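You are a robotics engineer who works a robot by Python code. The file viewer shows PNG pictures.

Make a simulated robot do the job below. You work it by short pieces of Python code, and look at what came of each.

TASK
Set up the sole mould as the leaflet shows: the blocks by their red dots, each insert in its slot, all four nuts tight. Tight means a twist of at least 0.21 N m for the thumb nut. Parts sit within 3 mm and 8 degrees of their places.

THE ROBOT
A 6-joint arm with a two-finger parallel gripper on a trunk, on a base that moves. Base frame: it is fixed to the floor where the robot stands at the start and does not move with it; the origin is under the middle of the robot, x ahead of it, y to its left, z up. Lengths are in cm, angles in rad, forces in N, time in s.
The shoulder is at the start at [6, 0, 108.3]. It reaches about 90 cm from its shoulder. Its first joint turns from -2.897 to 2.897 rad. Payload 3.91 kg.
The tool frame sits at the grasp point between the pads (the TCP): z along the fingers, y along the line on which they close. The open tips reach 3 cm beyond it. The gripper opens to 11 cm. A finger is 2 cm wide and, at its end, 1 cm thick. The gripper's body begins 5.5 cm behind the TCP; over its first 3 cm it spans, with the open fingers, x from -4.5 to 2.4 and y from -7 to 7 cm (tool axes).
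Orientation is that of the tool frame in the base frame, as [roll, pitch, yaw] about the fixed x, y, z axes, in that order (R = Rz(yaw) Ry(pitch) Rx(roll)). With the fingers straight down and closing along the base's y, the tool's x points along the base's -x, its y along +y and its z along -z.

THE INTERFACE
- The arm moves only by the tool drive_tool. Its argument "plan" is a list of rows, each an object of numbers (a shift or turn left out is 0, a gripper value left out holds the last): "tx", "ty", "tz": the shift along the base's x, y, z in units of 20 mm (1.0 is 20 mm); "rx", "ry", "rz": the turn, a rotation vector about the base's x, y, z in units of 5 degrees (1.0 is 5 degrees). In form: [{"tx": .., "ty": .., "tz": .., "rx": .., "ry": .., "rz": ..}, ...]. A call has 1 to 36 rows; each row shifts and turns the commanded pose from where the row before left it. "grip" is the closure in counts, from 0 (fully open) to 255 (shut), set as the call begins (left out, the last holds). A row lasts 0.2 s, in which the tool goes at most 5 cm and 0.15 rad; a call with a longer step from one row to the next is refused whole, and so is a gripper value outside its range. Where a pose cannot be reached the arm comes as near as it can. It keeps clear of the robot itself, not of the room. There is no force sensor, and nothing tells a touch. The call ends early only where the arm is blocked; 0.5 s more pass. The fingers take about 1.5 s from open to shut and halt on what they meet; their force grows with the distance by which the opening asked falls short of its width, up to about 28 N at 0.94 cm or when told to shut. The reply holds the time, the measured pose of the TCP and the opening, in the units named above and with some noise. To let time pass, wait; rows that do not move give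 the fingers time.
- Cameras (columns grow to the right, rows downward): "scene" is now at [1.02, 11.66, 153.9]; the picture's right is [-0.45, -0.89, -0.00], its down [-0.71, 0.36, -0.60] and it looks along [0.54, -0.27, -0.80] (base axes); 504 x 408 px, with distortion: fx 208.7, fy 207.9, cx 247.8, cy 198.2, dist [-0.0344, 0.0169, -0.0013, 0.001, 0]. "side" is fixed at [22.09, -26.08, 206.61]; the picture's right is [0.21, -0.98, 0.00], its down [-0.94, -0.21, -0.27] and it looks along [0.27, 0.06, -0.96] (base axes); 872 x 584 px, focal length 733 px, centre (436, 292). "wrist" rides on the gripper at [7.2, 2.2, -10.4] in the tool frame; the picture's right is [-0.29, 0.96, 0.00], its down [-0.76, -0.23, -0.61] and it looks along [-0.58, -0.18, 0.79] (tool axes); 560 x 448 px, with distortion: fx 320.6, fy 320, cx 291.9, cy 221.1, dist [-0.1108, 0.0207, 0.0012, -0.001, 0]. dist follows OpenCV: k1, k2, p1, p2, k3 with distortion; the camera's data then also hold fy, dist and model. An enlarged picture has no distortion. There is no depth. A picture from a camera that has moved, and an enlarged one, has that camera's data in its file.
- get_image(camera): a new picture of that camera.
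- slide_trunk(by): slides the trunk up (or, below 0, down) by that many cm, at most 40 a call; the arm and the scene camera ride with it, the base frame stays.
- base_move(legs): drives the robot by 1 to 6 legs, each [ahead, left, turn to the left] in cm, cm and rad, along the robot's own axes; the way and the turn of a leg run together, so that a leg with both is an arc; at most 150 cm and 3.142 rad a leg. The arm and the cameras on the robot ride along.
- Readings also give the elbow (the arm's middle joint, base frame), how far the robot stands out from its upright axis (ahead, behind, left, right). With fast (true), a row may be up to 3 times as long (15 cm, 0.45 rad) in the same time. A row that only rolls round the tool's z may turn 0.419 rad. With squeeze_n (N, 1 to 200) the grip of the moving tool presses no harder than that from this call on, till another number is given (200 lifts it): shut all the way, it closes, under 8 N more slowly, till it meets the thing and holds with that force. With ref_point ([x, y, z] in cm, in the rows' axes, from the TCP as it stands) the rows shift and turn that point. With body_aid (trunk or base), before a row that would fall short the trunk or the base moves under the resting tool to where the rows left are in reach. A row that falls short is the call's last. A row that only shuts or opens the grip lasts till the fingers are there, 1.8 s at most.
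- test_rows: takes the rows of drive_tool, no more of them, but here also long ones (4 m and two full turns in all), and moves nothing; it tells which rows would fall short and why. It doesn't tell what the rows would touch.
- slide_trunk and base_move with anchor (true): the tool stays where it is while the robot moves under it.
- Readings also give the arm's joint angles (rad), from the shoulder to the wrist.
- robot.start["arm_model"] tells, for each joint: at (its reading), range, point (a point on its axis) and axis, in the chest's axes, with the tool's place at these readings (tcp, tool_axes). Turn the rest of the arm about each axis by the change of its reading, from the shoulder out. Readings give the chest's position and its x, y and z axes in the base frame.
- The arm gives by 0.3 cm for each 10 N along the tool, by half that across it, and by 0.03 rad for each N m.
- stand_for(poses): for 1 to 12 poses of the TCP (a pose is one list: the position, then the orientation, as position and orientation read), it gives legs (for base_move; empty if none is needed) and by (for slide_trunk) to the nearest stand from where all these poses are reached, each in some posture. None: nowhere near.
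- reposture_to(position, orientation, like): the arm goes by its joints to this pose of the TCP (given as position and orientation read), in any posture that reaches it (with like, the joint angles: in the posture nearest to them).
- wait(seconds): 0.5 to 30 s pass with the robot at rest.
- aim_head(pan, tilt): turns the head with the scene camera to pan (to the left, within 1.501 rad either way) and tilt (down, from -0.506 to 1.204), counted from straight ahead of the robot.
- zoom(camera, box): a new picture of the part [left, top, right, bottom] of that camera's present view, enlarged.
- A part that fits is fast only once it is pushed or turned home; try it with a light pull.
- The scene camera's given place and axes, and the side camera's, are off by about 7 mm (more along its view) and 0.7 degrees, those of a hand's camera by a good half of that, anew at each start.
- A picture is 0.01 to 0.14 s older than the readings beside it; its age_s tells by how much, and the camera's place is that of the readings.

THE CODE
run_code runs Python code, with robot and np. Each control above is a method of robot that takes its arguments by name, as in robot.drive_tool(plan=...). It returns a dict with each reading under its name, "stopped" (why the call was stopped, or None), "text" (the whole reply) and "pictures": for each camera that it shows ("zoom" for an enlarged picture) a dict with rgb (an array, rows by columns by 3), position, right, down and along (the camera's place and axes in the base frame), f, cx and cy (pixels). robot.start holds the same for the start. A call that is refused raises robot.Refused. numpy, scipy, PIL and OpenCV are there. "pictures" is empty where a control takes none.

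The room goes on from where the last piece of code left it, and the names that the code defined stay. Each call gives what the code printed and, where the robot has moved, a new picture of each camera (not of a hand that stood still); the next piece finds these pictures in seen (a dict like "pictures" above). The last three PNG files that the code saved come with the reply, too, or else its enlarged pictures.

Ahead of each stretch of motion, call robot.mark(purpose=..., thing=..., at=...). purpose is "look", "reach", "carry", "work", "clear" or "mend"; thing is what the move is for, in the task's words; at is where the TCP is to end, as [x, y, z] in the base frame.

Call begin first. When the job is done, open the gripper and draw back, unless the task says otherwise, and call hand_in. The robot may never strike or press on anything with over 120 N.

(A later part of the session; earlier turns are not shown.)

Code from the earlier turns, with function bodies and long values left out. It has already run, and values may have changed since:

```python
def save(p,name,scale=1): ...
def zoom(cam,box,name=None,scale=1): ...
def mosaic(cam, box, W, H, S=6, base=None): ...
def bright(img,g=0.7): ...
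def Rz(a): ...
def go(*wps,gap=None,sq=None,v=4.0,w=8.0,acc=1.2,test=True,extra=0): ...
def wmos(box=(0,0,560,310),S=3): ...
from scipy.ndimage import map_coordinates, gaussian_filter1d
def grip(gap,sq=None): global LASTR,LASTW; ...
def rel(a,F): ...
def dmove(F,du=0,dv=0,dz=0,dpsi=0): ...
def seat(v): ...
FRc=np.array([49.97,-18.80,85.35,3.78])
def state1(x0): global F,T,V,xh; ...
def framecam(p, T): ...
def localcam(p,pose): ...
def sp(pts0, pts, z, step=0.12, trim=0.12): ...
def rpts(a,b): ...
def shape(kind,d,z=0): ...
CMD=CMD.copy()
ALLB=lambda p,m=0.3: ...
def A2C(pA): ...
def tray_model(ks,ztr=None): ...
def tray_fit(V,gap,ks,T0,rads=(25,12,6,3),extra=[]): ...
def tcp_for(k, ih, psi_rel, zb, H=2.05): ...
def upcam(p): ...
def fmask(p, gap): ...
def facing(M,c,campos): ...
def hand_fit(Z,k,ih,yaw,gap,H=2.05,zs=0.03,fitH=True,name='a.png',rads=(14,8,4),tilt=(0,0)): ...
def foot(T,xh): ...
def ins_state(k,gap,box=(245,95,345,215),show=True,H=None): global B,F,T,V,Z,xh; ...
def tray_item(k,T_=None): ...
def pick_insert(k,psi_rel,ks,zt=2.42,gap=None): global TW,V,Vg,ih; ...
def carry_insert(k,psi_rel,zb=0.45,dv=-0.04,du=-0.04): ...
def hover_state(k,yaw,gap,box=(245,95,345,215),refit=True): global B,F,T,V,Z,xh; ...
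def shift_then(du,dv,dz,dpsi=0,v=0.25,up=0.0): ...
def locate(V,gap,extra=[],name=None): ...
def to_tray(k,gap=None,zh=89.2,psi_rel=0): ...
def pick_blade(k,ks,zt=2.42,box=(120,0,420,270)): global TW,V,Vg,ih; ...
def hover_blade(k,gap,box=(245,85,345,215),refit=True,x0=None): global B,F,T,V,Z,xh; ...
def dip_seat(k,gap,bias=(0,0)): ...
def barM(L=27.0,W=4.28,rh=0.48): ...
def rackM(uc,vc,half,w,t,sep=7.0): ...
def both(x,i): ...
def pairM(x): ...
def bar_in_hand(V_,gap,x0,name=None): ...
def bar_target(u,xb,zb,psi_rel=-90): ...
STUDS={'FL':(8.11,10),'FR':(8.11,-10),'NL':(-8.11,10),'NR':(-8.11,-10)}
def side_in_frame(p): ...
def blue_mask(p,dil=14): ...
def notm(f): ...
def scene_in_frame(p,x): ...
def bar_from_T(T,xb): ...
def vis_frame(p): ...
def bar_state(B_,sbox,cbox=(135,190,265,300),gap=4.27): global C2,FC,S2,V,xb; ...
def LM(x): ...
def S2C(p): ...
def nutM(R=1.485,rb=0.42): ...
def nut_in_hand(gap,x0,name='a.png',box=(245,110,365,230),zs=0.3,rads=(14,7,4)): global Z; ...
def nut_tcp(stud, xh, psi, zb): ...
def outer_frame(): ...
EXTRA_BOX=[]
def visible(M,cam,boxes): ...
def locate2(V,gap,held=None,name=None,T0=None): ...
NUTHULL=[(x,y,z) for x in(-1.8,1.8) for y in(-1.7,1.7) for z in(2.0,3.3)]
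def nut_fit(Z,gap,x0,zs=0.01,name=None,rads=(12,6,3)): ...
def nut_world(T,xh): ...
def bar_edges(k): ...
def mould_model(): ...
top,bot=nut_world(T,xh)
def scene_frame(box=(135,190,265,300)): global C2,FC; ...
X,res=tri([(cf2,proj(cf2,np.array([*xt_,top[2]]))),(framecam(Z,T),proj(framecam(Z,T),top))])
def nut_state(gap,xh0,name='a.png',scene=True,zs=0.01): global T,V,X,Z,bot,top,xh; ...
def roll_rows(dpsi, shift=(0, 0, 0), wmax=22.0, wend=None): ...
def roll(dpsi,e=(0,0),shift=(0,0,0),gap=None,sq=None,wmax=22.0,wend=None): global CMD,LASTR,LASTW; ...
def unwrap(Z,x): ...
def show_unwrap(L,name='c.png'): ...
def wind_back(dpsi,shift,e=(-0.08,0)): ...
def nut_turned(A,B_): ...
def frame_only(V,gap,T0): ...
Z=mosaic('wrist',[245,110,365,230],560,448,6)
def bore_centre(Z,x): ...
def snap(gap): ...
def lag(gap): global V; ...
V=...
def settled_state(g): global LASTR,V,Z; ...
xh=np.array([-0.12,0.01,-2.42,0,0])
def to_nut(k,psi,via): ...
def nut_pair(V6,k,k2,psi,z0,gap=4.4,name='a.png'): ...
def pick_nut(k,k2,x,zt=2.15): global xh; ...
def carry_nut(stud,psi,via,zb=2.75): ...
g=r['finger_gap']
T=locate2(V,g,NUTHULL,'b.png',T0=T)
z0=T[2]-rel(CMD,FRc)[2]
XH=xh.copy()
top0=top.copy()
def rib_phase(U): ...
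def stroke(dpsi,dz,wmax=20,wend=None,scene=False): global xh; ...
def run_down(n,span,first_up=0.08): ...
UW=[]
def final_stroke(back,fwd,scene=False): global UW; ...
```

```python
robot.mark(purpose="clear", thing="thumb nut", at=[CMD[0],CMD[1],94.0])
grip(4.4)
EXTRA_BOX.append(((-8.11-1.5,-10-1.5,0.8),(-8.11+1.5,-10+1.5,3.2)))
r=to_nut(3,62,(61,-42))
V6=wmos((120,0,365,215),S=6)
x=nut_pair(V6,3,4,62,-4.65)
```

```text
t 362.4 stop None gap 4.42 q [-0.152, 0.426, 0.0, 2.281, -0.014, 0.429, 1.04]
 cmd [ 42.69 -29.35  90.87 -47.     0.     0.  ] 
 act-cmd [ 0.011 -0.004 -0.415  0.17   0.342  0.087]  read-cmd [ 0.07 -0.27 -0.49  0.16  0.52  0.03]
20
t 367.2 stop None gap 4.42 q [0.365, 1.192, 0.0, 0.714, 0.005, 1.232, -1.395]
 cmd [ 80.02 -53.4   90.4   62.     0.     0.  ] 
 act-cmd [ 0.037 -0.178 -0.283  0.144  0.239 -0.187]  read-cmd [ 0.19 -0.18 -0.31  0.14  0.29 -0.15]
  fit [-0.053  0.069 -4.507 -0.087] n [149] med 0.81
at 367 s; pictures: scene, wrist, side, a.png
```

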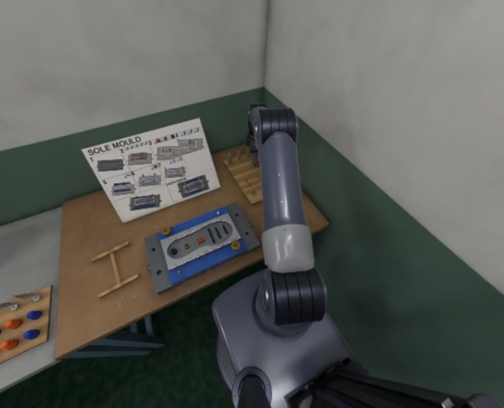

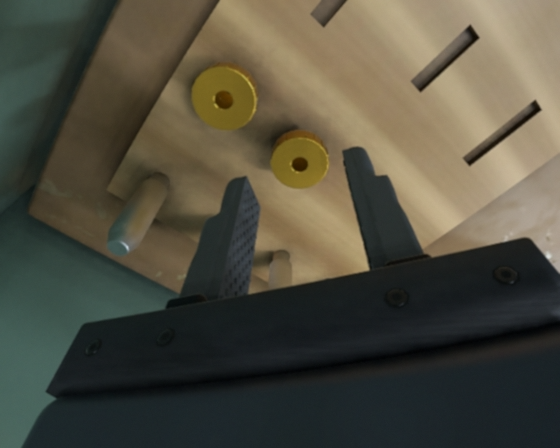

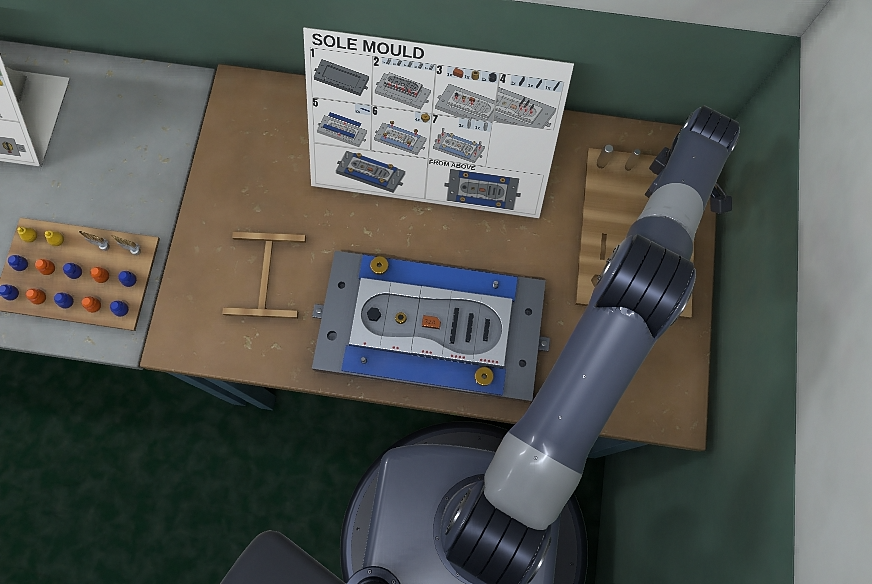

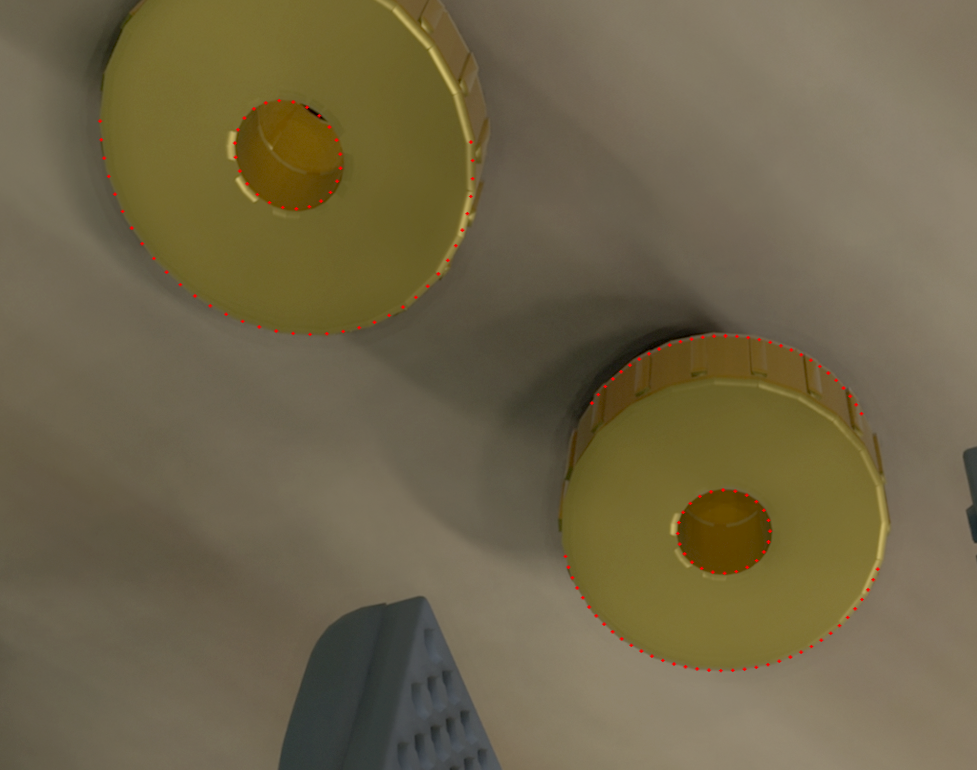

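```python
def pick_nut(k,k2,x,zt=2.15,box=(120,0,385,235)):
    global xh
    d=Rz(np.radians(CMD[3]))@np.array([x[0]+0.07,x[1],0]); tg=CMD.copy(); tg[:3]+=d; tg[2]+=x[2]+zt
    mid=tg.copy(); mid[2]=CMD[2]-0.35*(CMD[2]-tg[2])
    r=go(mid,tg,v=0.9,acc=0.45)
    V6=wmos(box,S=6); x2=nut_pair(V6,k,k2,CMD[3],-zt,name='c.png')
    assert abs(x2[0]+0.07)<0.22 and abs(x2[1])<0.25 and abs(x2[2]+zt)<0.25
    r=grip(0,sq=200); assert 2.65<r['finger_gap']<3.15
    Zs=mosaic('wrist',[245,110,365,230],560,448,6); xh=nut_fit(Zs,r['finger_gap'],[x2[0],0,x2[2]],zs=0.01); return r
r=pick_nut(3,4,x); XH=xh.copy()
r=carry_nut('FR',179,(67,-42),zb=2.8); g=r['finger_gap']
nut_state(g,XH,scene=False)
T=locate2(V,g,NUTHULL,'b.png',T0=T)
C3=zoom('scene',[180,185,270,260]); save(bright(C3['rgb'],0.6),'c.png',2)
```

```text
t 368.5 stop None gap 4.42 q [0.365, 1.227, 0.0, 0.719, 0.007, 1.192, -1.395]
 cmd [ 79.96 -53.35  88.04  62.     0.     0.  ] 
 act-cmd [ 0.05  -0.108 -0.277  0.036  0.174 -0.098]  read-cmd [ 0.23 -0.15 -0.34  0.14  0.29 -0.15]
  fit [-0.109  0.016 -2.222  0.06 ] n [145] med 1.28
t 369.3 stop None gap 2.83 q [0.363, 1.227, 0.0, 0.719, 0.005, 1.194, -1.393]
 cmd [ 79.96 -53.35  88.04  62.     0.     0.  ] 
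 act-cmd [ 0.034 -0.069 -0.265  0.032  0.131 -0.019]  read-cmd [ 0.22 -0.11 -0.32  0.14  0.29 -0.03]
  fit [-0.128 -0.022 -2.212 -0.1   -0.023] n [79] med 1.01
21
t 373.8 stop None gap 2.83 q [-0.096, 0.625, 0.0, 1.759, 0.002, 0.759, -2.976]
 cmd [ 58.68 -28.2   92.93 179.     0.     0.  ] 
 act-cmd [ 0.205 -0.03  -0.312  0.167  0.153 -0.011]  read-cmd [ 0.2  -0.21 -0.47  0.2   0.23  0.09]
  tool [  7.905  -9.958   7.317 175.44    0.326  -0.202] inliers 286 of 313  true-cmd [-0.166 -0.001 -0.265  0.22   0.326 -0.202]
  fit [-0.152 -0.004 -2.198 -0.119 -0.045] n [66] med 1.31
top [ 8.045 -9.957  5.118] bot [ 8.027 -9.945  2.738]
  tool [  7.905  -9.961   7.313 175.438   0.336  -0.211] inliers 282 of 313  true-cmd [-0.166 -0.004 -0.269  0.218  0.336 -0.211]
at 374 s; pictures: scene, wrist, side, a.png, b.png, c.png
```

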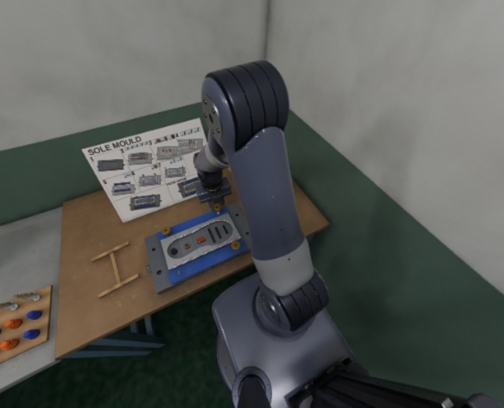

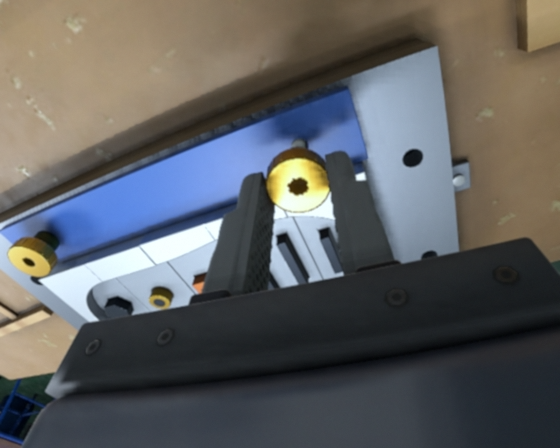

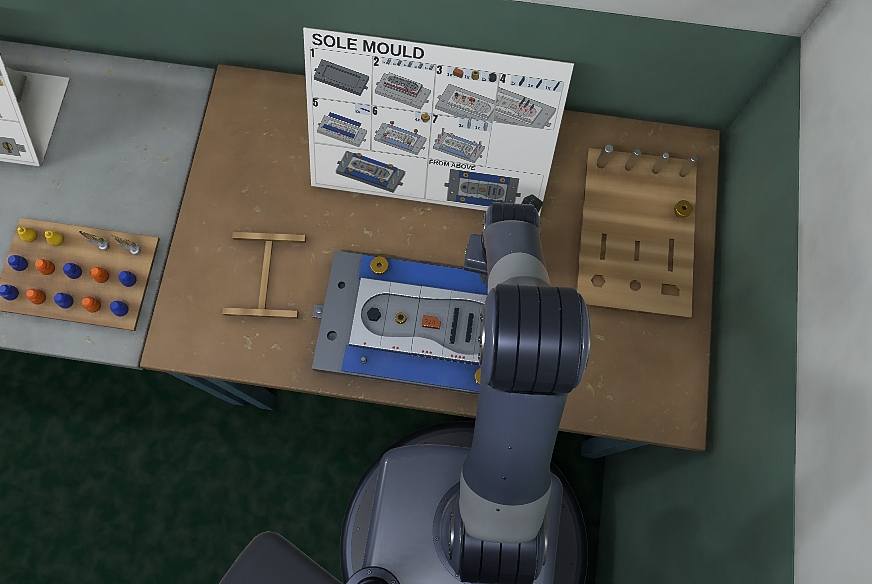

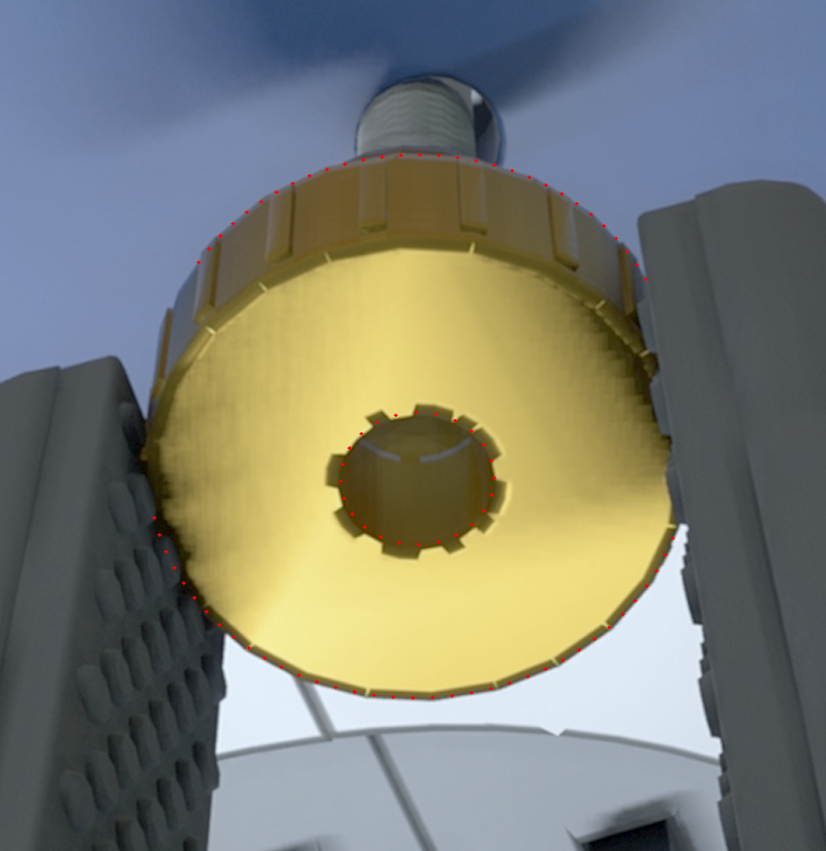

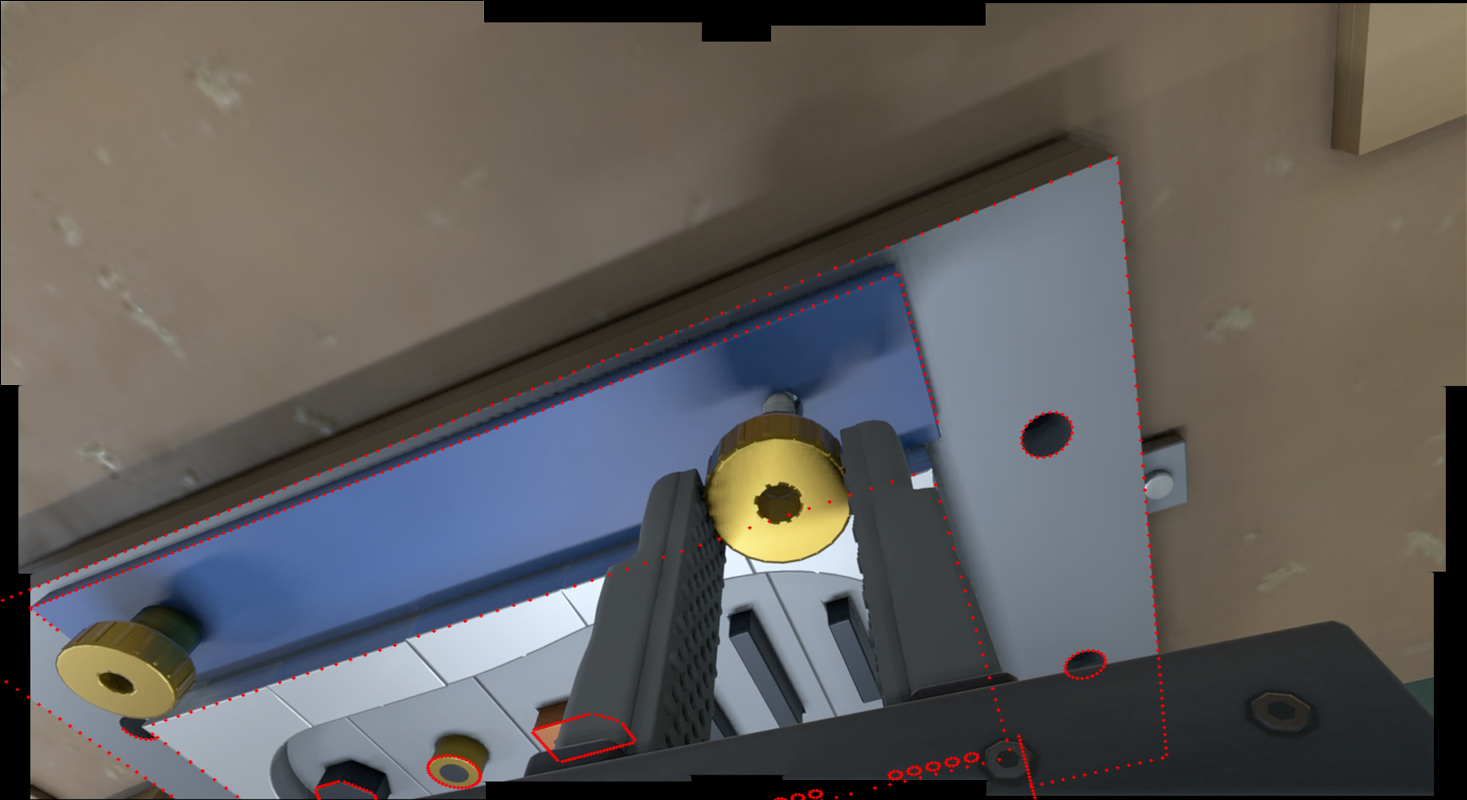

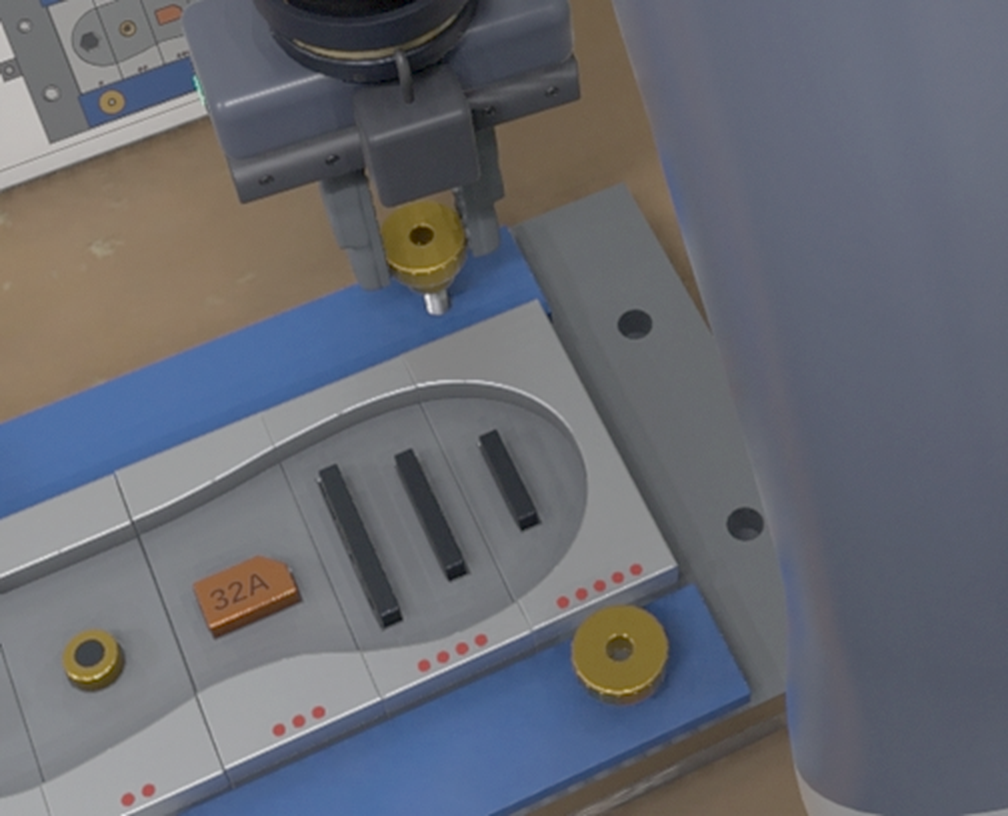

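```python
nut_state(g,XH,scene=True)
z0=T[2]-rel(CMD,FRc)[2]; XH=xh.copy()
d=np.array(STUDS['FR'])-(X[:2]+(bot-top)[:2]); print(d)
assert np.abs(d).max()<0.2
r=shift_then(d[0]*0.8,d[1]*0.8+0.02,-(X[2]-4.5),0,v=0.2)
nut_state(g,XH,scene=True); print('z lag',T[2]-rel(CMD,FRc)[2]-z0)
```

```text
tool [  7.905  -9.958   7.317 175.44    0.323  -0.203] inliers 285 of 314  true-cmd [-0.166 -0.001 -0.265  0.22   0.323 -0.203]
  fit [-0.152 -0.004 -2.198 -0.12  -0.042] n [66] med 1.34
top [ 8.044 -9.957  5.118] bot [ 8.027 -9.946  2.738]
  fit [ 50.73  -20.614  84.764   3.098  -0.268  -0.05 ] n [956] med 0.23
triangulated [ 8.033 -9.941  5.093] [0.012 0.012]
[ 0.09494521 -0.0705973 ]
t 375.2 stop None gap 2.83 q [-0.093, 0.639, 0.0, 1.758, 0.0, 0.747, -2.978]
 cmd [ 58.76 -28.23  92.34 179.     0.     0.  ] 
 act-cmd [ 0.048 -0.022 -0.209  0.189  0.254  0.049]  read-cmd [ 0.21 -0.12 -0.35  0.2   0.23  0.09]
  tool [  8.013 -10.003   6.833 175.41    0.337  -0.2  ] inliers 272 of 302  true-cmd [-0.134 -0.01  -0.156  0.19   0.337 -0.2  ]
  fit [-0.156  0.001 -2.18  -0.199 -0.055] n [66] med 0.9
top [  8.157 -10.008   4.653] bot [ 8.135 -9.995  2.273]
  fit [ 50.732 -20.619  84.765   3.098  -0.25   -0.046] n [948] med 0.23
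triangulated [ 8.14  -9.983  4.617] [0.018 0.018]
z lag 0.10965037781908293
at 375 s; pictures: scene, wrist, side, a.png, b.png
```

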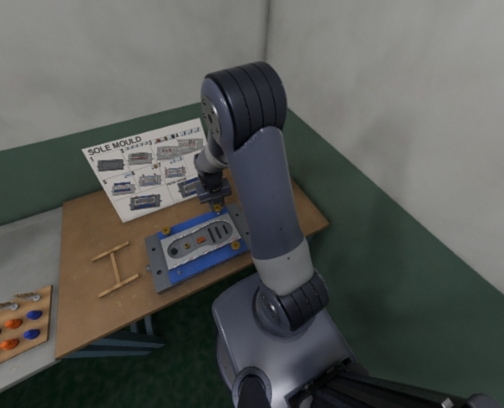

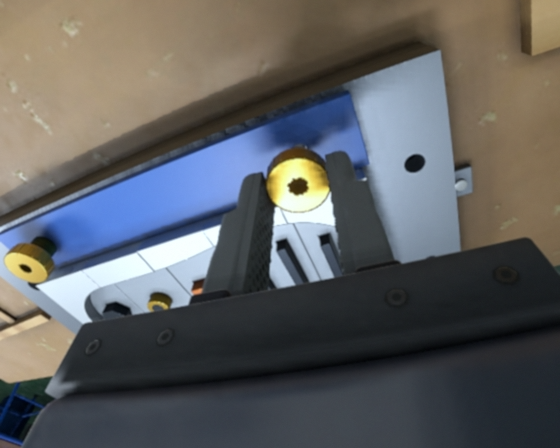

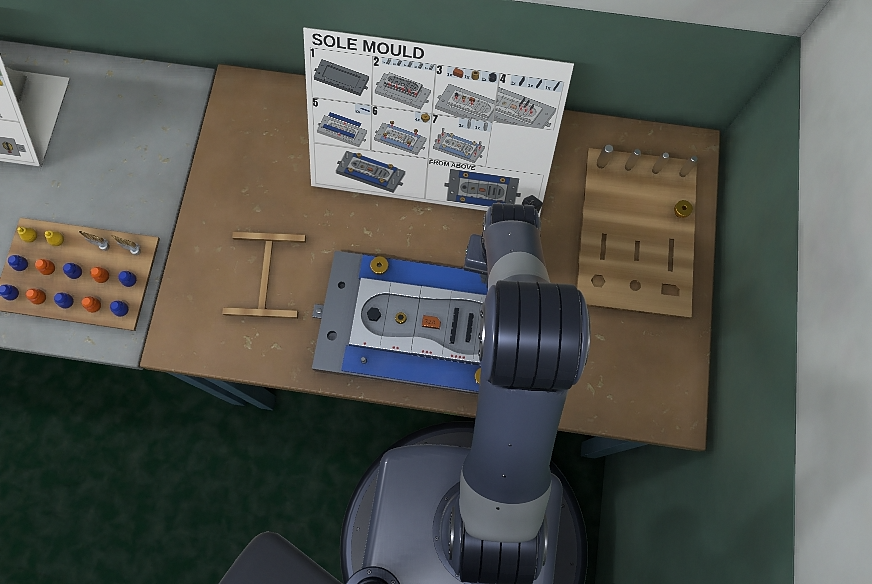

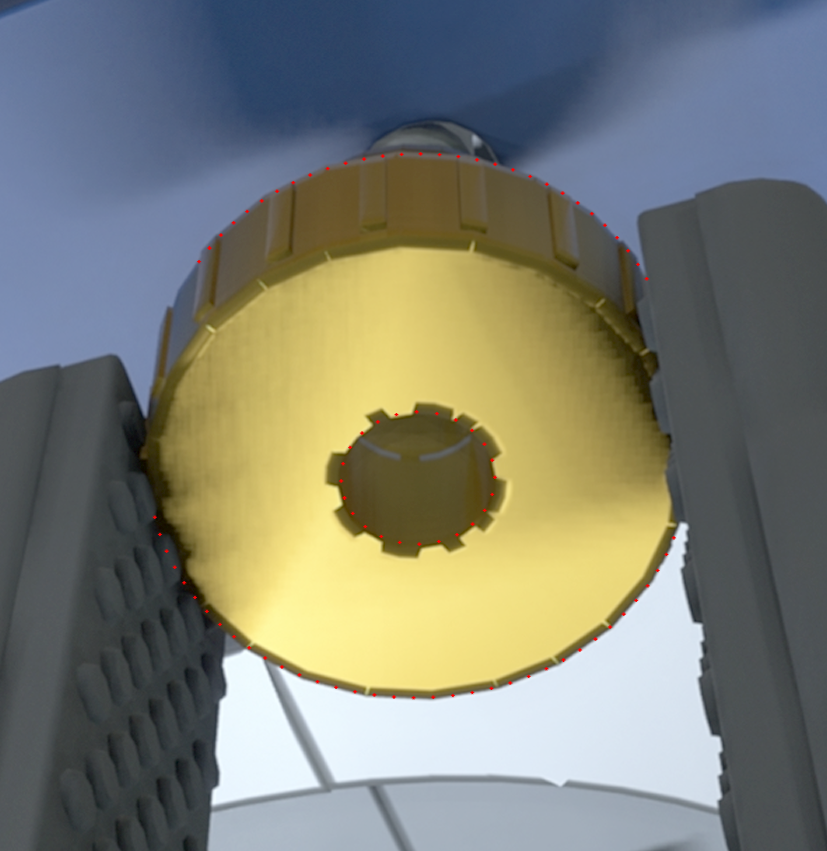

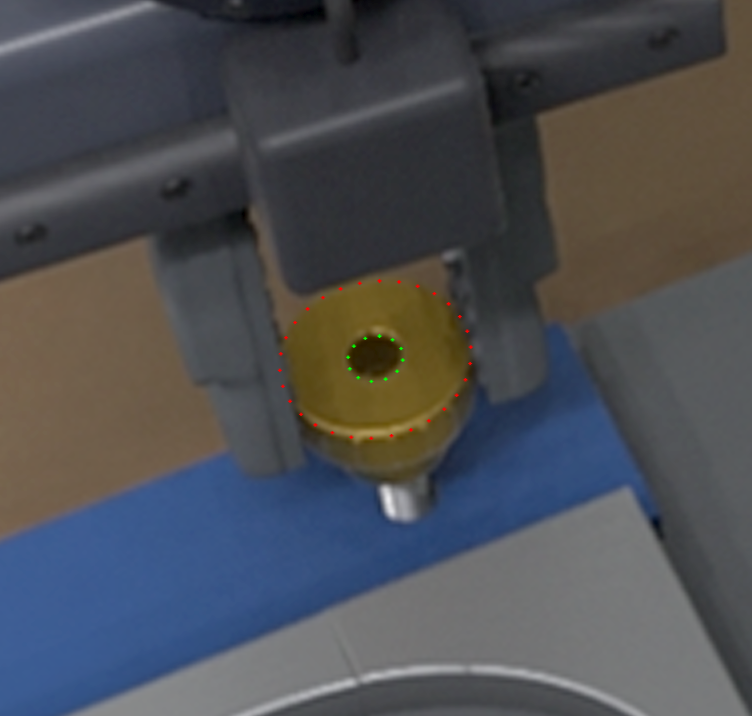

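```python
def start_nut(span,dz,scene=True,du=-0.02,dv=0):
    global UW
    r=go(dmove(FRc,du,dv,dz),v=0.3,acc=0.2); g=r['finger_gap']
    nut_state(g,XH,scene=scene); print('z lag',T[2]-rel(CMD,FRc)[2]-z0); top0=X.copy(); T0_=T.copy()
    assert 3.5<X[2]<3.76
    robot.mark(purpose="work", thing="thumb nut", at=CMD[:3].round(2).tolist())
    UW=[unwrap(Z,bore_centre(Z,xh))]
    r=roll(-span,e=(xh[0]+0.07,0),wmax=20)
    nut_state(g,XH,scene=scene); print('z lag',T[2]-rel(CMD,FRc)[2]-z0,'sank',top0[2]-X[2],T0_[2]-T[2])
    UW.append(unwrap(Z,bore_centre(Z,xh))); nut_turned(*UW); print('ribs',(rib_phase(UW[1])-rib_phase(UW[0])+10)%20-10); show_unwrap(UW)
start_nut(339,-1.17)
```

```text
t 376.5 stop None gap 2.84 q [-0.094, 0.661, 0.0, 1.759, 0.0, 0.726, -2.978]
 cmd [ 58.74 -28.24  91.17 179.     0.     0.  ] 
 act-cmd [ 0.079 -0.044 -0.074  0.183  0.14   0.067]  read-cmd [ 0.14 -0.11  0.    0.2   0.34  0.09]
  tool [  8.002 -10.017   5.905 175.433   0.385  -0.17 ] inliers 245 of 274  true-cmd [-0.125 -0.024  0.086  0.213  0.385 -0.17 ]
  fit [-0.124  0.005 -2.185 -0.145  0.009] n [59] med 0.89
top [  8.111 -10.024   3.719] bot [  8.09  -10.016   1.339]
  fit [ 50.719 -20.648  84.781   3.09   -0.27   -0.042] n [941] med 0.24
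triangulated [ 8.08  -9.999  3.66 ] [0.014 0.014]
z lag 0.3511797396746781
t 381.1 stop None gap 2.73 q [-0.094, 0.663, 0.0, 1.759, -0.003, 0.723, 2.941]
 cmd [  58.74  -28.26   91.17 -160.      0.      0.  ] 
 act-cmd [ 0.093 -0.091 -0.142  0.307  0.24   0.084]  read-cmd [ 0.12 -0.14 -0.13  0.28  0.34  0.09]
 rows 21
  tool [   8.002  -10.042    5.756 -162.927    0.235   -0.053] inliers 254 of 342  true-cmd [-0.126 -0.029 -0.063  0.853  0.235 -0.053]
  fit [-0.109  0.004 -2.184 -0.131 -0.004] n [63] med 1.32
top [  8.099 -10.014   3.572] bot [  8.083 -10.016   1.192]
  fit [ 50.731 -20.619  84.772   3.094  -0.253  -0.056] n [947] med 0.24
triangulated [  8.079 -10.001   3.537] [0.014 0.014]
z lag 0.20207107901273869 sank 0.12328906743737189 0.1491086606619394
  nut turned in hand: [(-7.0, 0.95), (-53.0, 0.49), (38.5, 0.48)]
ribs -7.066288543355927
at 381 s; pictures: scene, wrist, side, a.png, b.png, c.png
```

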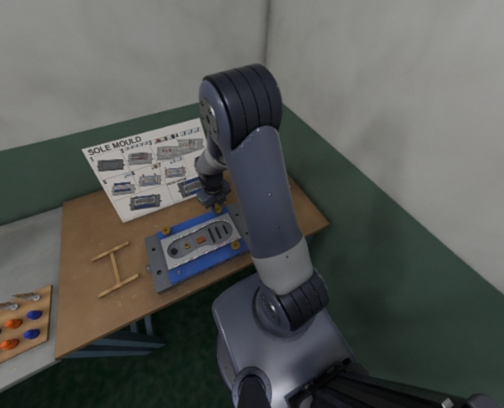

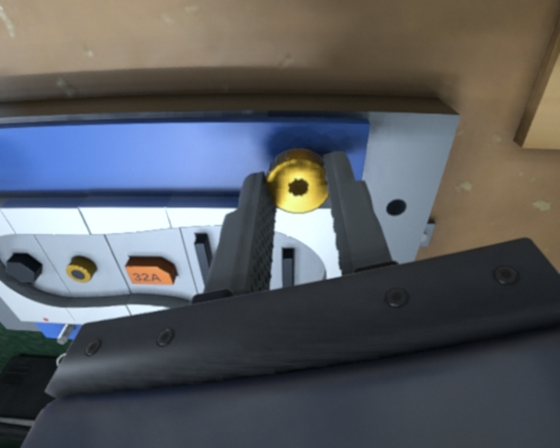

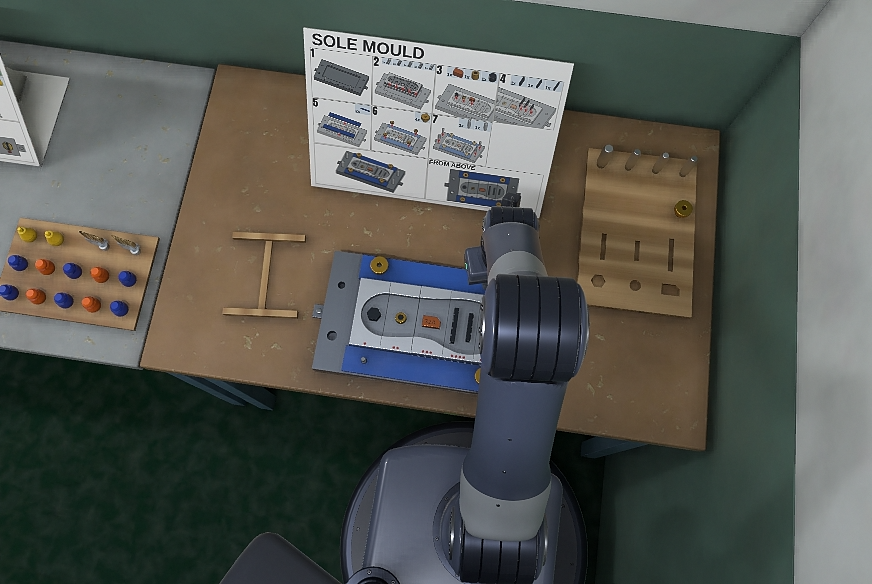

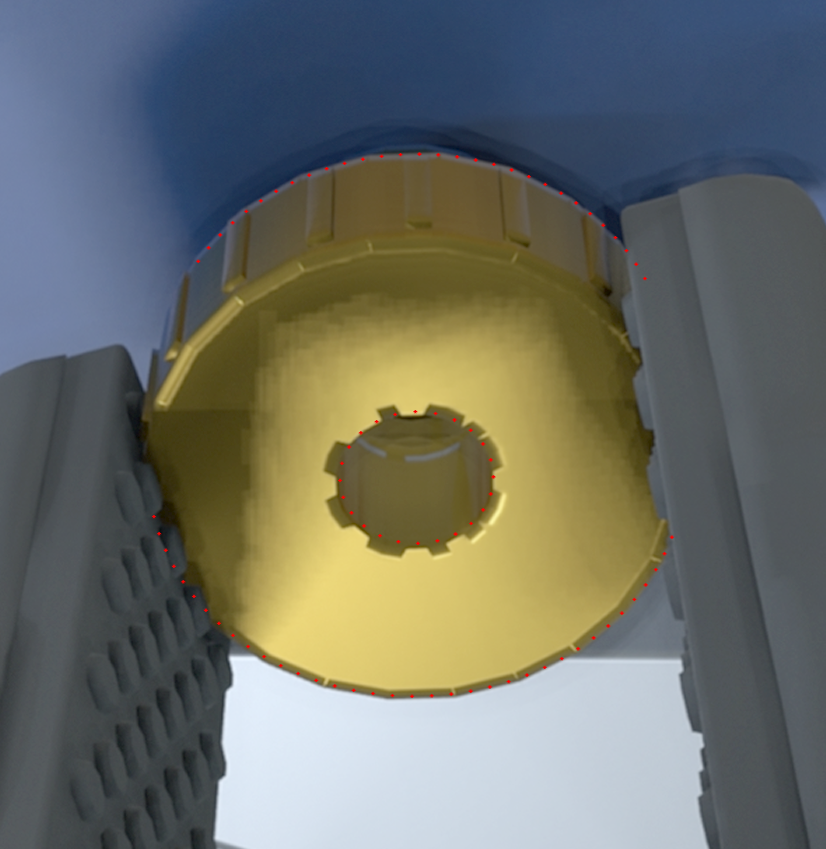

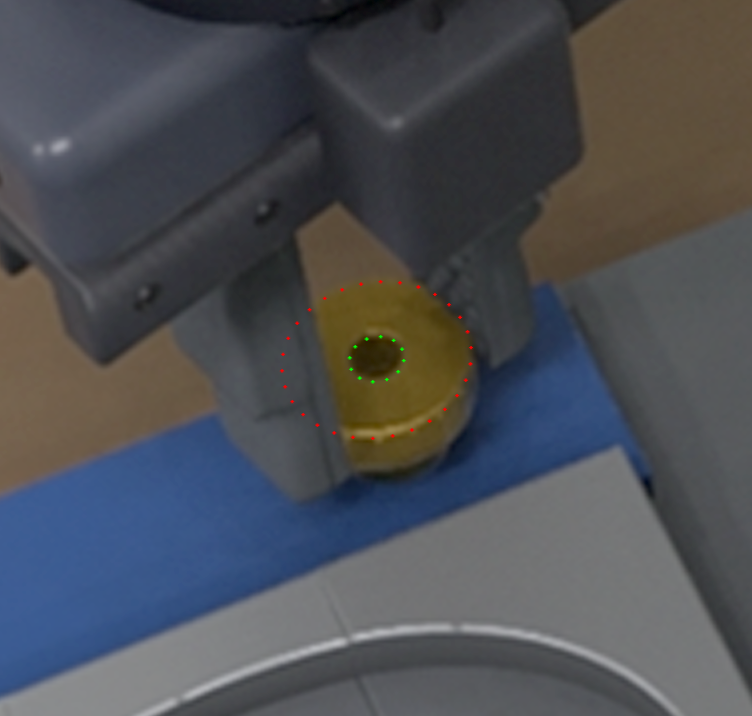

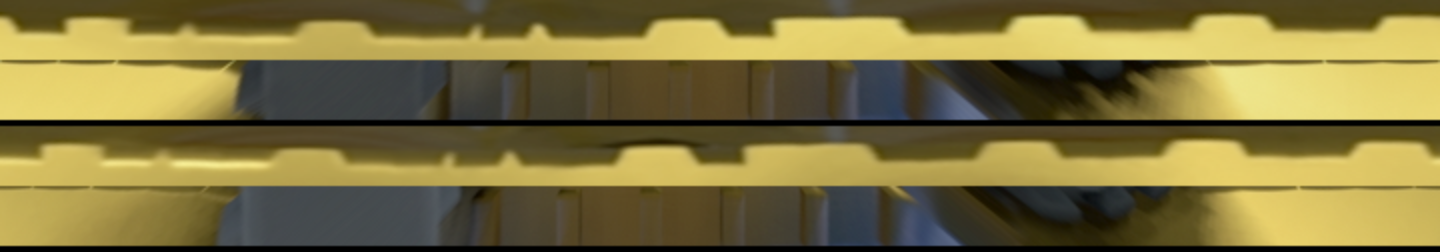

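```python
def run_down(n,span,first_up=0.08,scene=False):
    for i in range(n):
        wind_back(span,(0,0,first_up if i==0 else 0.0),e=(0,0))
        s,d=stroke(-span,-0.118,scene=scene)
        print('== stroke',i+2,'top',X.round(3),'tool z',T[2].round(2))
        if (s[1]>0.7 and s[0]>24) or T[2]<5.15: break
UW=[]; run_down(3,339,first_up=0.15,scene=True); show_unwrap(UW)
```

```text
t 382.2 stop None gap 4.0 q [-0.093, 0.668, 0.0, 1.758, -0.003, 0.721, 2.939]
 cmd [  58.74  -28.26   91.17 -160.      0.      0.  ] 
 act-cmd [ 0.219 -0.05  -0.219  0.262  0.266  0.099]  read-cmd [ 0.34 -0.31 -0.29  0.28  0.34  0.09]
t 386.5 stop None gap 4.0 q [-0.091, 0.667, 0.0, 1.756, 0.0, 0.726, -2.978]
 cmd [ 58.74 -28.26  91.32 179.     0.     0.  ] 
 act-cmd [ 0.153 -0.162 -0.422  0.091  0.395  0.067]  read-cmd [ 0.23 -0.28 -0.36  0.08  0.29  0.03]
 rows 19
t 387.2 stop None gap 2.91 q [-0.093, 0.667, 0.0, 1.754, 0.002, 0.73, -2.979]
 cmd [ 58.74 -28.26  91.32 179.     0.     0.  ] 
 act-cmd [ 0.307  0.005 -0.302  0.183  0.407  0.126]  read-cmd [ 0.31 -0.15 -0.38  0.08  0.4   0.03]
  fit [ 0.018  0.028 -2.215 -0.007  0.054] n [65] med 1.25
t 391.8 stop None gap 2.91 q [-0.093, 0.668, 0.0, 1.756, -0.002, 0.723, 2.941]
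 cmd [  58.74  -28.22   91.2  -160.      0.      0.  ] 
 act-cmd [ 0.231  0.006 -0.235  0.133  0.346 -0.049]  read-cmd [ 0.26 -0.03 -0.32  0.28  0.34 -0.03]
 rows 21
  tool [   8.109  -10.017    5.629 -162.936    0.284   -0.072] inliers 247 of 338  true-cmd [-0.016 -0.035 -0.222  0.844  0.284 -0.072]
  fit [-0.041  0.002 -2.09  -0.009 -0.036] n [80] med 0.49
top [  8.139 -10.007   3.538] bot [  8.126 -10.007   1.158]
  fit [ 50.727 -20.625  84.772   3.099  -0.259  -0.053] n [945] med 0.24
triangulated [  8.073 -10.003   3.433] [0.007 0.007]
  nut turned in hand: [(126.5, 0.3), (-173.0, 0.28), (-9.5, 0.28)]
  ribs moved -2.1
== stroke 2 top [  8.073 -10.003   3.433] tool z 5.63
t 392.3 stop None gap 4.01 q [-0.091, 0.67, 0.0, 1.758, -0.003, 0.721, 2.941]
 cmd [  58.74  -28.22   91.2  -160.      0.      0.  ] 
 act-cmd [ 0.258 -0.212 -0.294 -0.009  0.368 -0.017]  read-cmd [ 0.2  -0.38 -0.39  0.05  0.34  0.09]
t 396.6 stop None gap 4.01 q [-0.093, 0.67, 0.0, 1.758, 0.002, 0.723, -2.979]
 cmd [ 58.74 -28.22  91.2  179.     0.     0.  ] 
 act-cmd [ 0.311 -0.158 -0.276  0.166  0.365  0.04 ]  read-cmd [ 0.21 -0.22 -0.48  0.03  0.4   0.03]
 rows 19
t 397.1 stop None gap 2.68 q [-0.093, 0.668, 0.0, 1.756, 0.002, 0.726, -2.979]
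 cmd [ 58.74 -28.22  91.2  179.     0.     0.  ] 
 act-cmd [ 0.351 -0.119 -0.22   0.194  0.412  0.027]  read-cmd [ 0.21 -0.16 -0.46  0.03  0.4  -0.09]
  fit [-0.08   0.003 -2.087  0.072  0.027] n [76] med 0.48
t 401.6 stop None gap 2.7 q [-0.094, 0.672, 0.0, 1.756, -0.002, 0.721, 2.941]
 cmd [  58.74  -28.23   91.08 -160.      0.      0.  ] 
 act-cmd [ 0.049  0.028 -0.365  0.26   0.407  0.076]  read-cmd [ 0.17 -0.02 -0.41  0.17  0.46 -0.03]
 rows 21
  tool [   8.081  -10.022    5.52  -162.167    0.36    -0.088] inliers 251 of 342  true-cmd [-0.045 -0.037 -0.213  1.613  0.36  -0.088]
  fit [-0.09   0.003 -2.069  0.133  0.049] n [75] med 0.59
top [ 8.154 -9.998  3.45 ] bot [ 8.145 -9.999  1.07 ]
  fit [ 50.731 -20.621  84.769   3.099  -0.251  -0.049] n [946] med 0.24
triangulated [ 8.074 -9.995  3.321] [0.007 0.007]
  nut turned in hand: [(0.0, 0.81), (-90.5, 0.6), (179.5, 0.6)]
  ribs moved 0.3
== stroke 3 top [ 8.074 -9.995  3.321] tool z 5.52
t 402.2 stop None gap 4.0 q [-0.093, 0.674, 0.0, 1.756, -0.003, 0.721, 2.941]
 cmd [  58.74  -28.23   91.08 -160.      0.      0.  ] 
 act-cmd [ 0.29  -0.097 -0.342  0.141  0.499  0.046]  read-cmd [ 0.24 -0.14 -0.34  0.05  0.52 -0.03]
t 406.4 stop None gap 4.0 q [-0.091, 0.672, 0.0, 1.758, 0.002, 0.719, -2.979]
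 cmd [ 58.74 -28.23  91.08 179.     0.     0.  ] 
 act-cmd [ 0.198 -0.121 -0.224  0.163  0.376 -0.032]  read-cmd [ 0.19 -0.14 -0.33  0.14  0.52  0.09]
 rows 19
t 407.2 stop None gap 2.93 q [-0.093, 0.67, 0.0, 1.758, 0.002, 0.721, -2.978]
 cmd [ 58.74 -28.23  91.08 179.     0.     0.  ] 
 act-cmd [ 0.016 -0.171 -0.335  0.147  0.498  0.143]  read-cmd [ 0.19 -0.1  -0.47  0.14  0.52  0.09]
  fit [-0.159  0.067 -2.111  0.039  0.019] n [62] med 1.35
t 411.7 stop None gap 2.93 q [-0.093, 0.67, 0.0, 1.763, 0.0, 0.709, 2.936]
 cmd [  58.74  -28.26   90.96 -160.      0.      0.  ] 
 act-cmd [ 0.117 -0.034 -0.205  0.34   0.217 -0.072]  read-cmd [ 0.36 -0.25 -0.36  0.34  0.17 -0.03]
 rows 21
  tool [   7.986  -10.053    5.397 -162.78     0.089   -0.113] inliers 244 of 337  true-cmd [-0.143 -0.036 -0.218  1.     0.089 -0.113]
  fit [-0.177  0.006 -2.068  0.009  0.043] n [80] med 0.44
top [  8.153 -10.003   3.329] bot [  8.149 -10.001   0.949]
  fit [ 50.729 -20.621  84.766   3.101  -0.253  -0.044] n [944] med 0.25
triangulated [  8.075 -10.001   3.201] [0.005 0.005]
  nut turned in hand: [(-170.5, 0.31), (-126.5, 0.25), (9.0, 0.23)]
  ribs moved -3.1
== stroke 4 top [  8.075 -10.001   3.201] tool z 5.4
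at 412 s; pictures: scene, wrist, side, a.png, b.png, c.png
```

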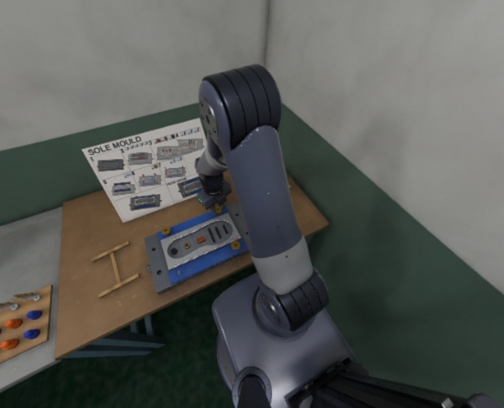

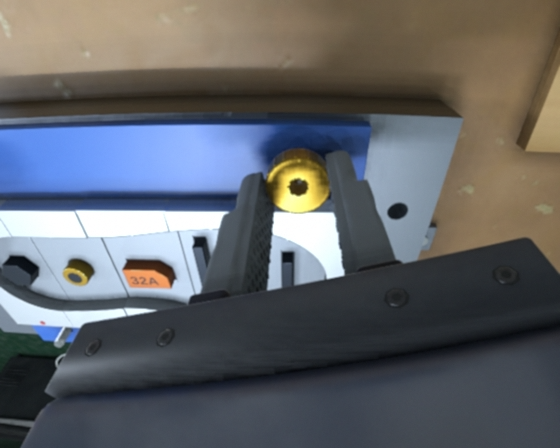

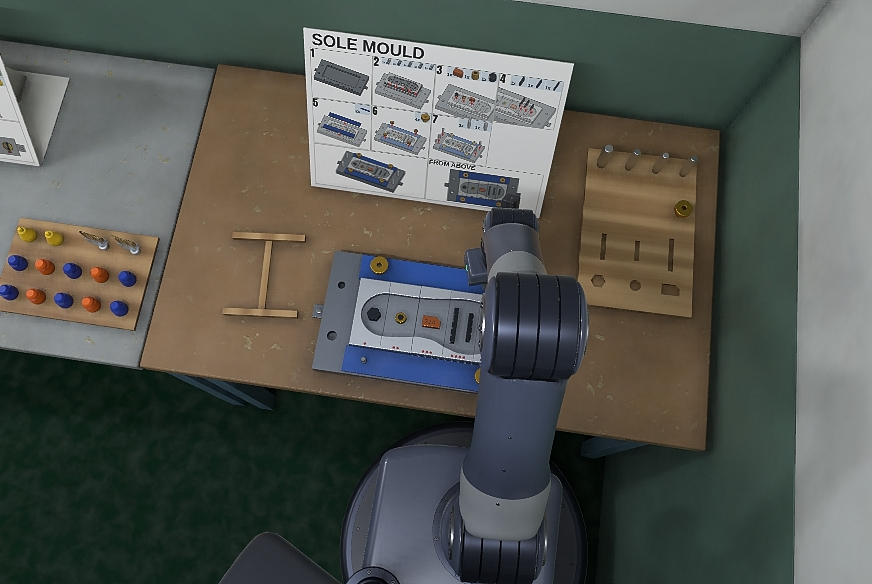

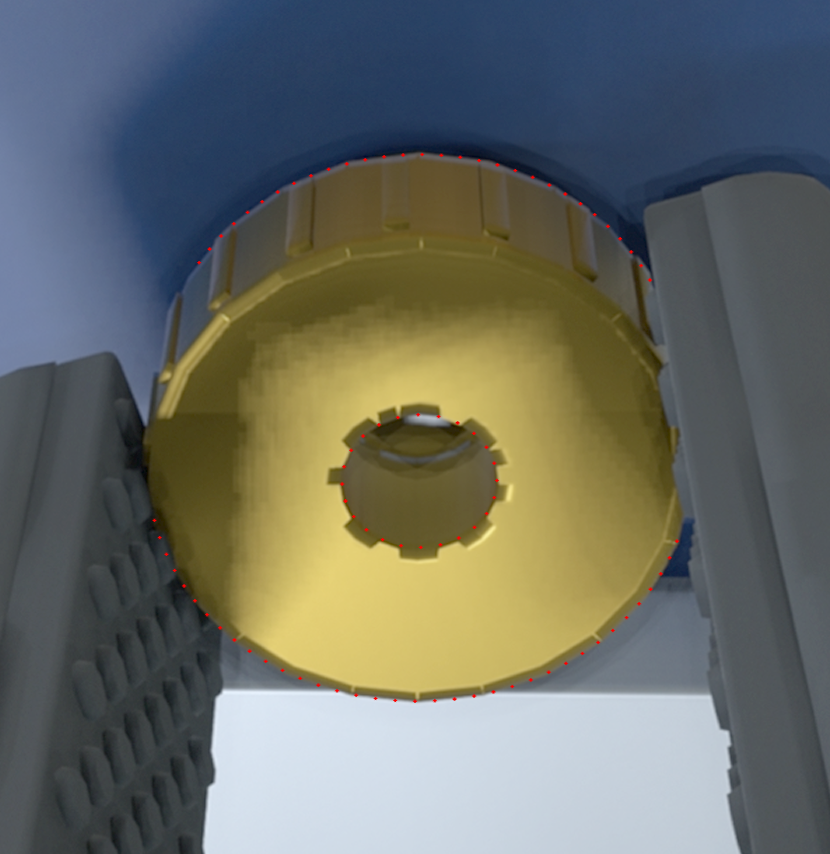

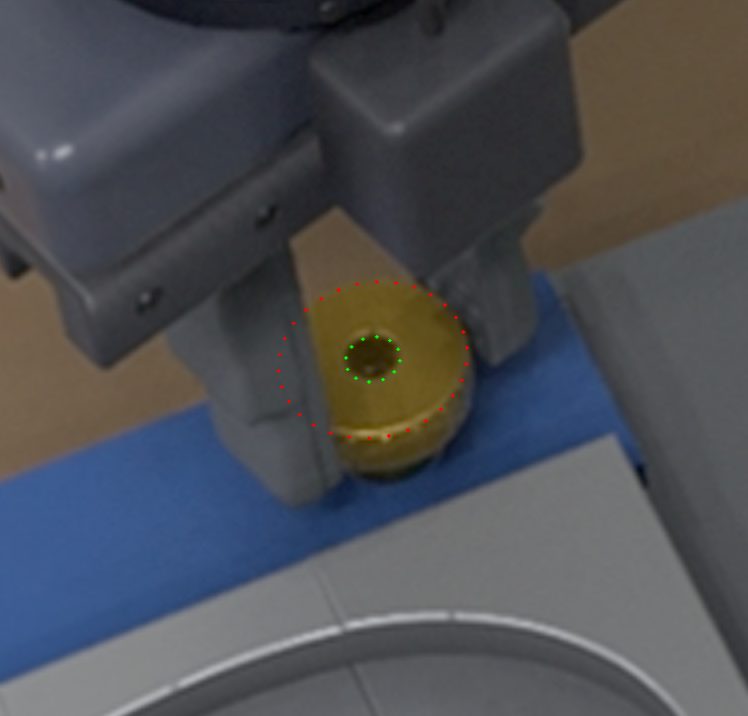

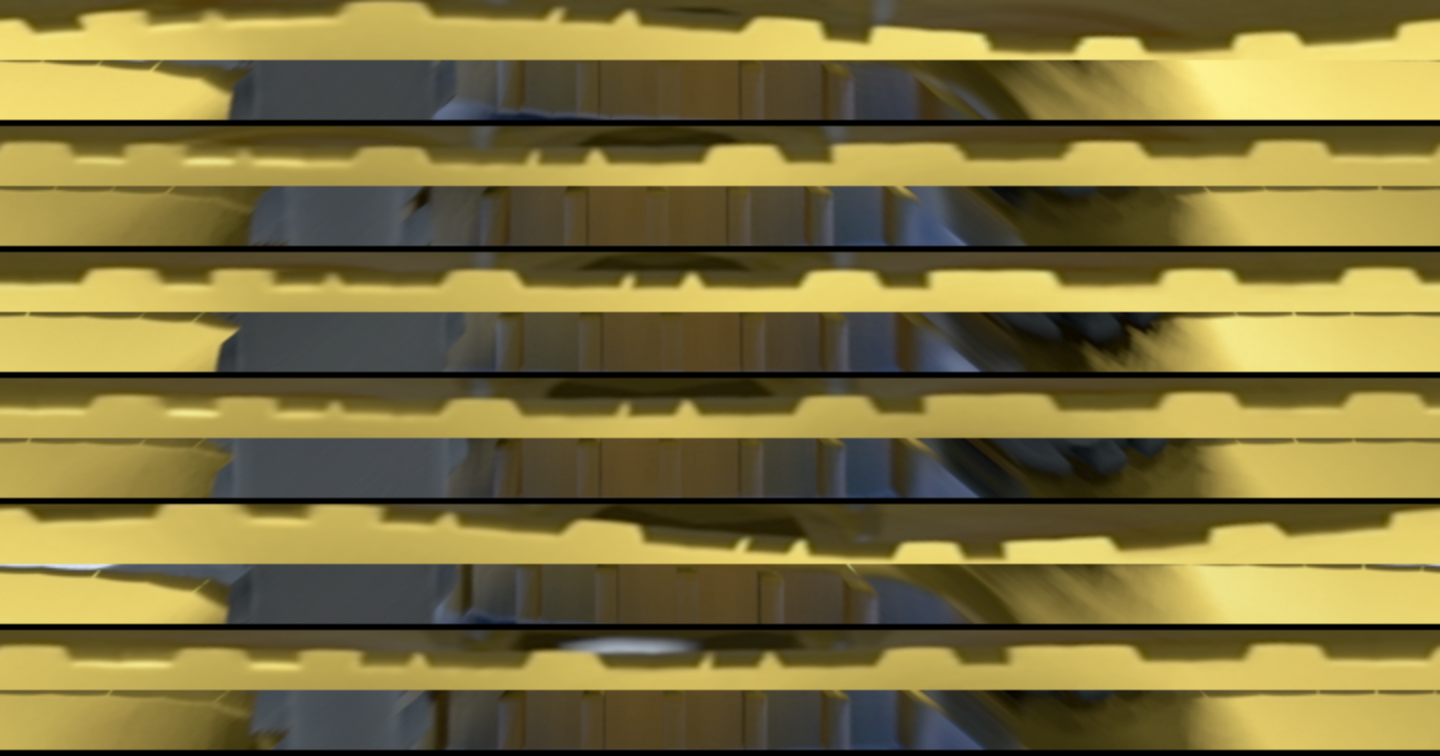

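```python
s,d=final_stroke(260,175,scene=True)
```

```text
t 412.4 stop None gap 4.01 q [-0.093, 0.672, 0.0, 1.761, 0.0, 0.71, 2.937]
 cmd [  58.74  -28.26   90.96 -160.      0.      0.  ] 
 act-cmd [ 0.187 -0.079 -0.318  0.405  0.168  0.107]  read-cmd [ 0.25 -0.09 -0.3   0.34  0.29 -0.03]
t 415.8 stop None gap 4.01 q [-0.087, 0.674, 0.0, 1.761, 0.012, 0.712, -1.621]
 cmd [ 58.74 -28.26  90.96 100.     0.     0.  ] 
 act-cmd [ 0.09  -0.073 -0.256  0.588  0.375  0.218]  read-cmd [ 0.23 -0.14 -0.32  0.59  0.46  0.21]
 rows 15
t 416.6 stop None gap 2.86 q [-0.089, 0.672, 0.0, 1.765, 0.007, 0.705, -1.609]
 cmd [ 58.74 -28.26  90.96 100.     0.     0.  ] 
 act-cmd [ 0.108 -0.211 -0.301  0.183  0.264 -0.009]  read-cmd [ 0.26 -0.09 -0.42  0.13  0.17 -0.09]
  fit [ 0.    -0.017 -2.14   0.114 -0.033] n [67] med 0.79
t 421.3 stop None gap 2.84 q [-0.099, 0.674, 0.0, 1.759, -0.01, 0.712, 1.452]
 cmd [ 58.71 -28.12  90.93 -75.     0.     0.  ] 
 act-cmd [ 0.172 -0.121 -0.2    1.12   0.251 -0.338]  read-cmd [ 0.27 -0.24 -0.2   1.23  0.29 -0.32]
 rows 22
  tool [  8.144  -9.95    5.322 -76.66    0.543  -0.589] inliers 214 of 246  true-cmd [ 0.036 -0.071 -0.263  2.12   0.543 -0.589]
  fit [-0.03   0.007 -2.081  0.031  0.045] n [80] med 0.52
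top [ 8.127 -9.943  3.241] bot [ 8.11  -9.969  0.861]
  fit [ 50.729 -20.624  84.775   3.097  -0.25   -0.048] n [943] med 0.25
triangulated [  8.156 -10.024   3.207] [0.058 0.058]
  nut turned in hand: [(-113.5, 0.51), (-68.5, 0.41), (155.5, 0.34)]
  ribs moved 5.3
at 421 s; pictures: scene, wrist, side, a.png, b.png, c.png
```

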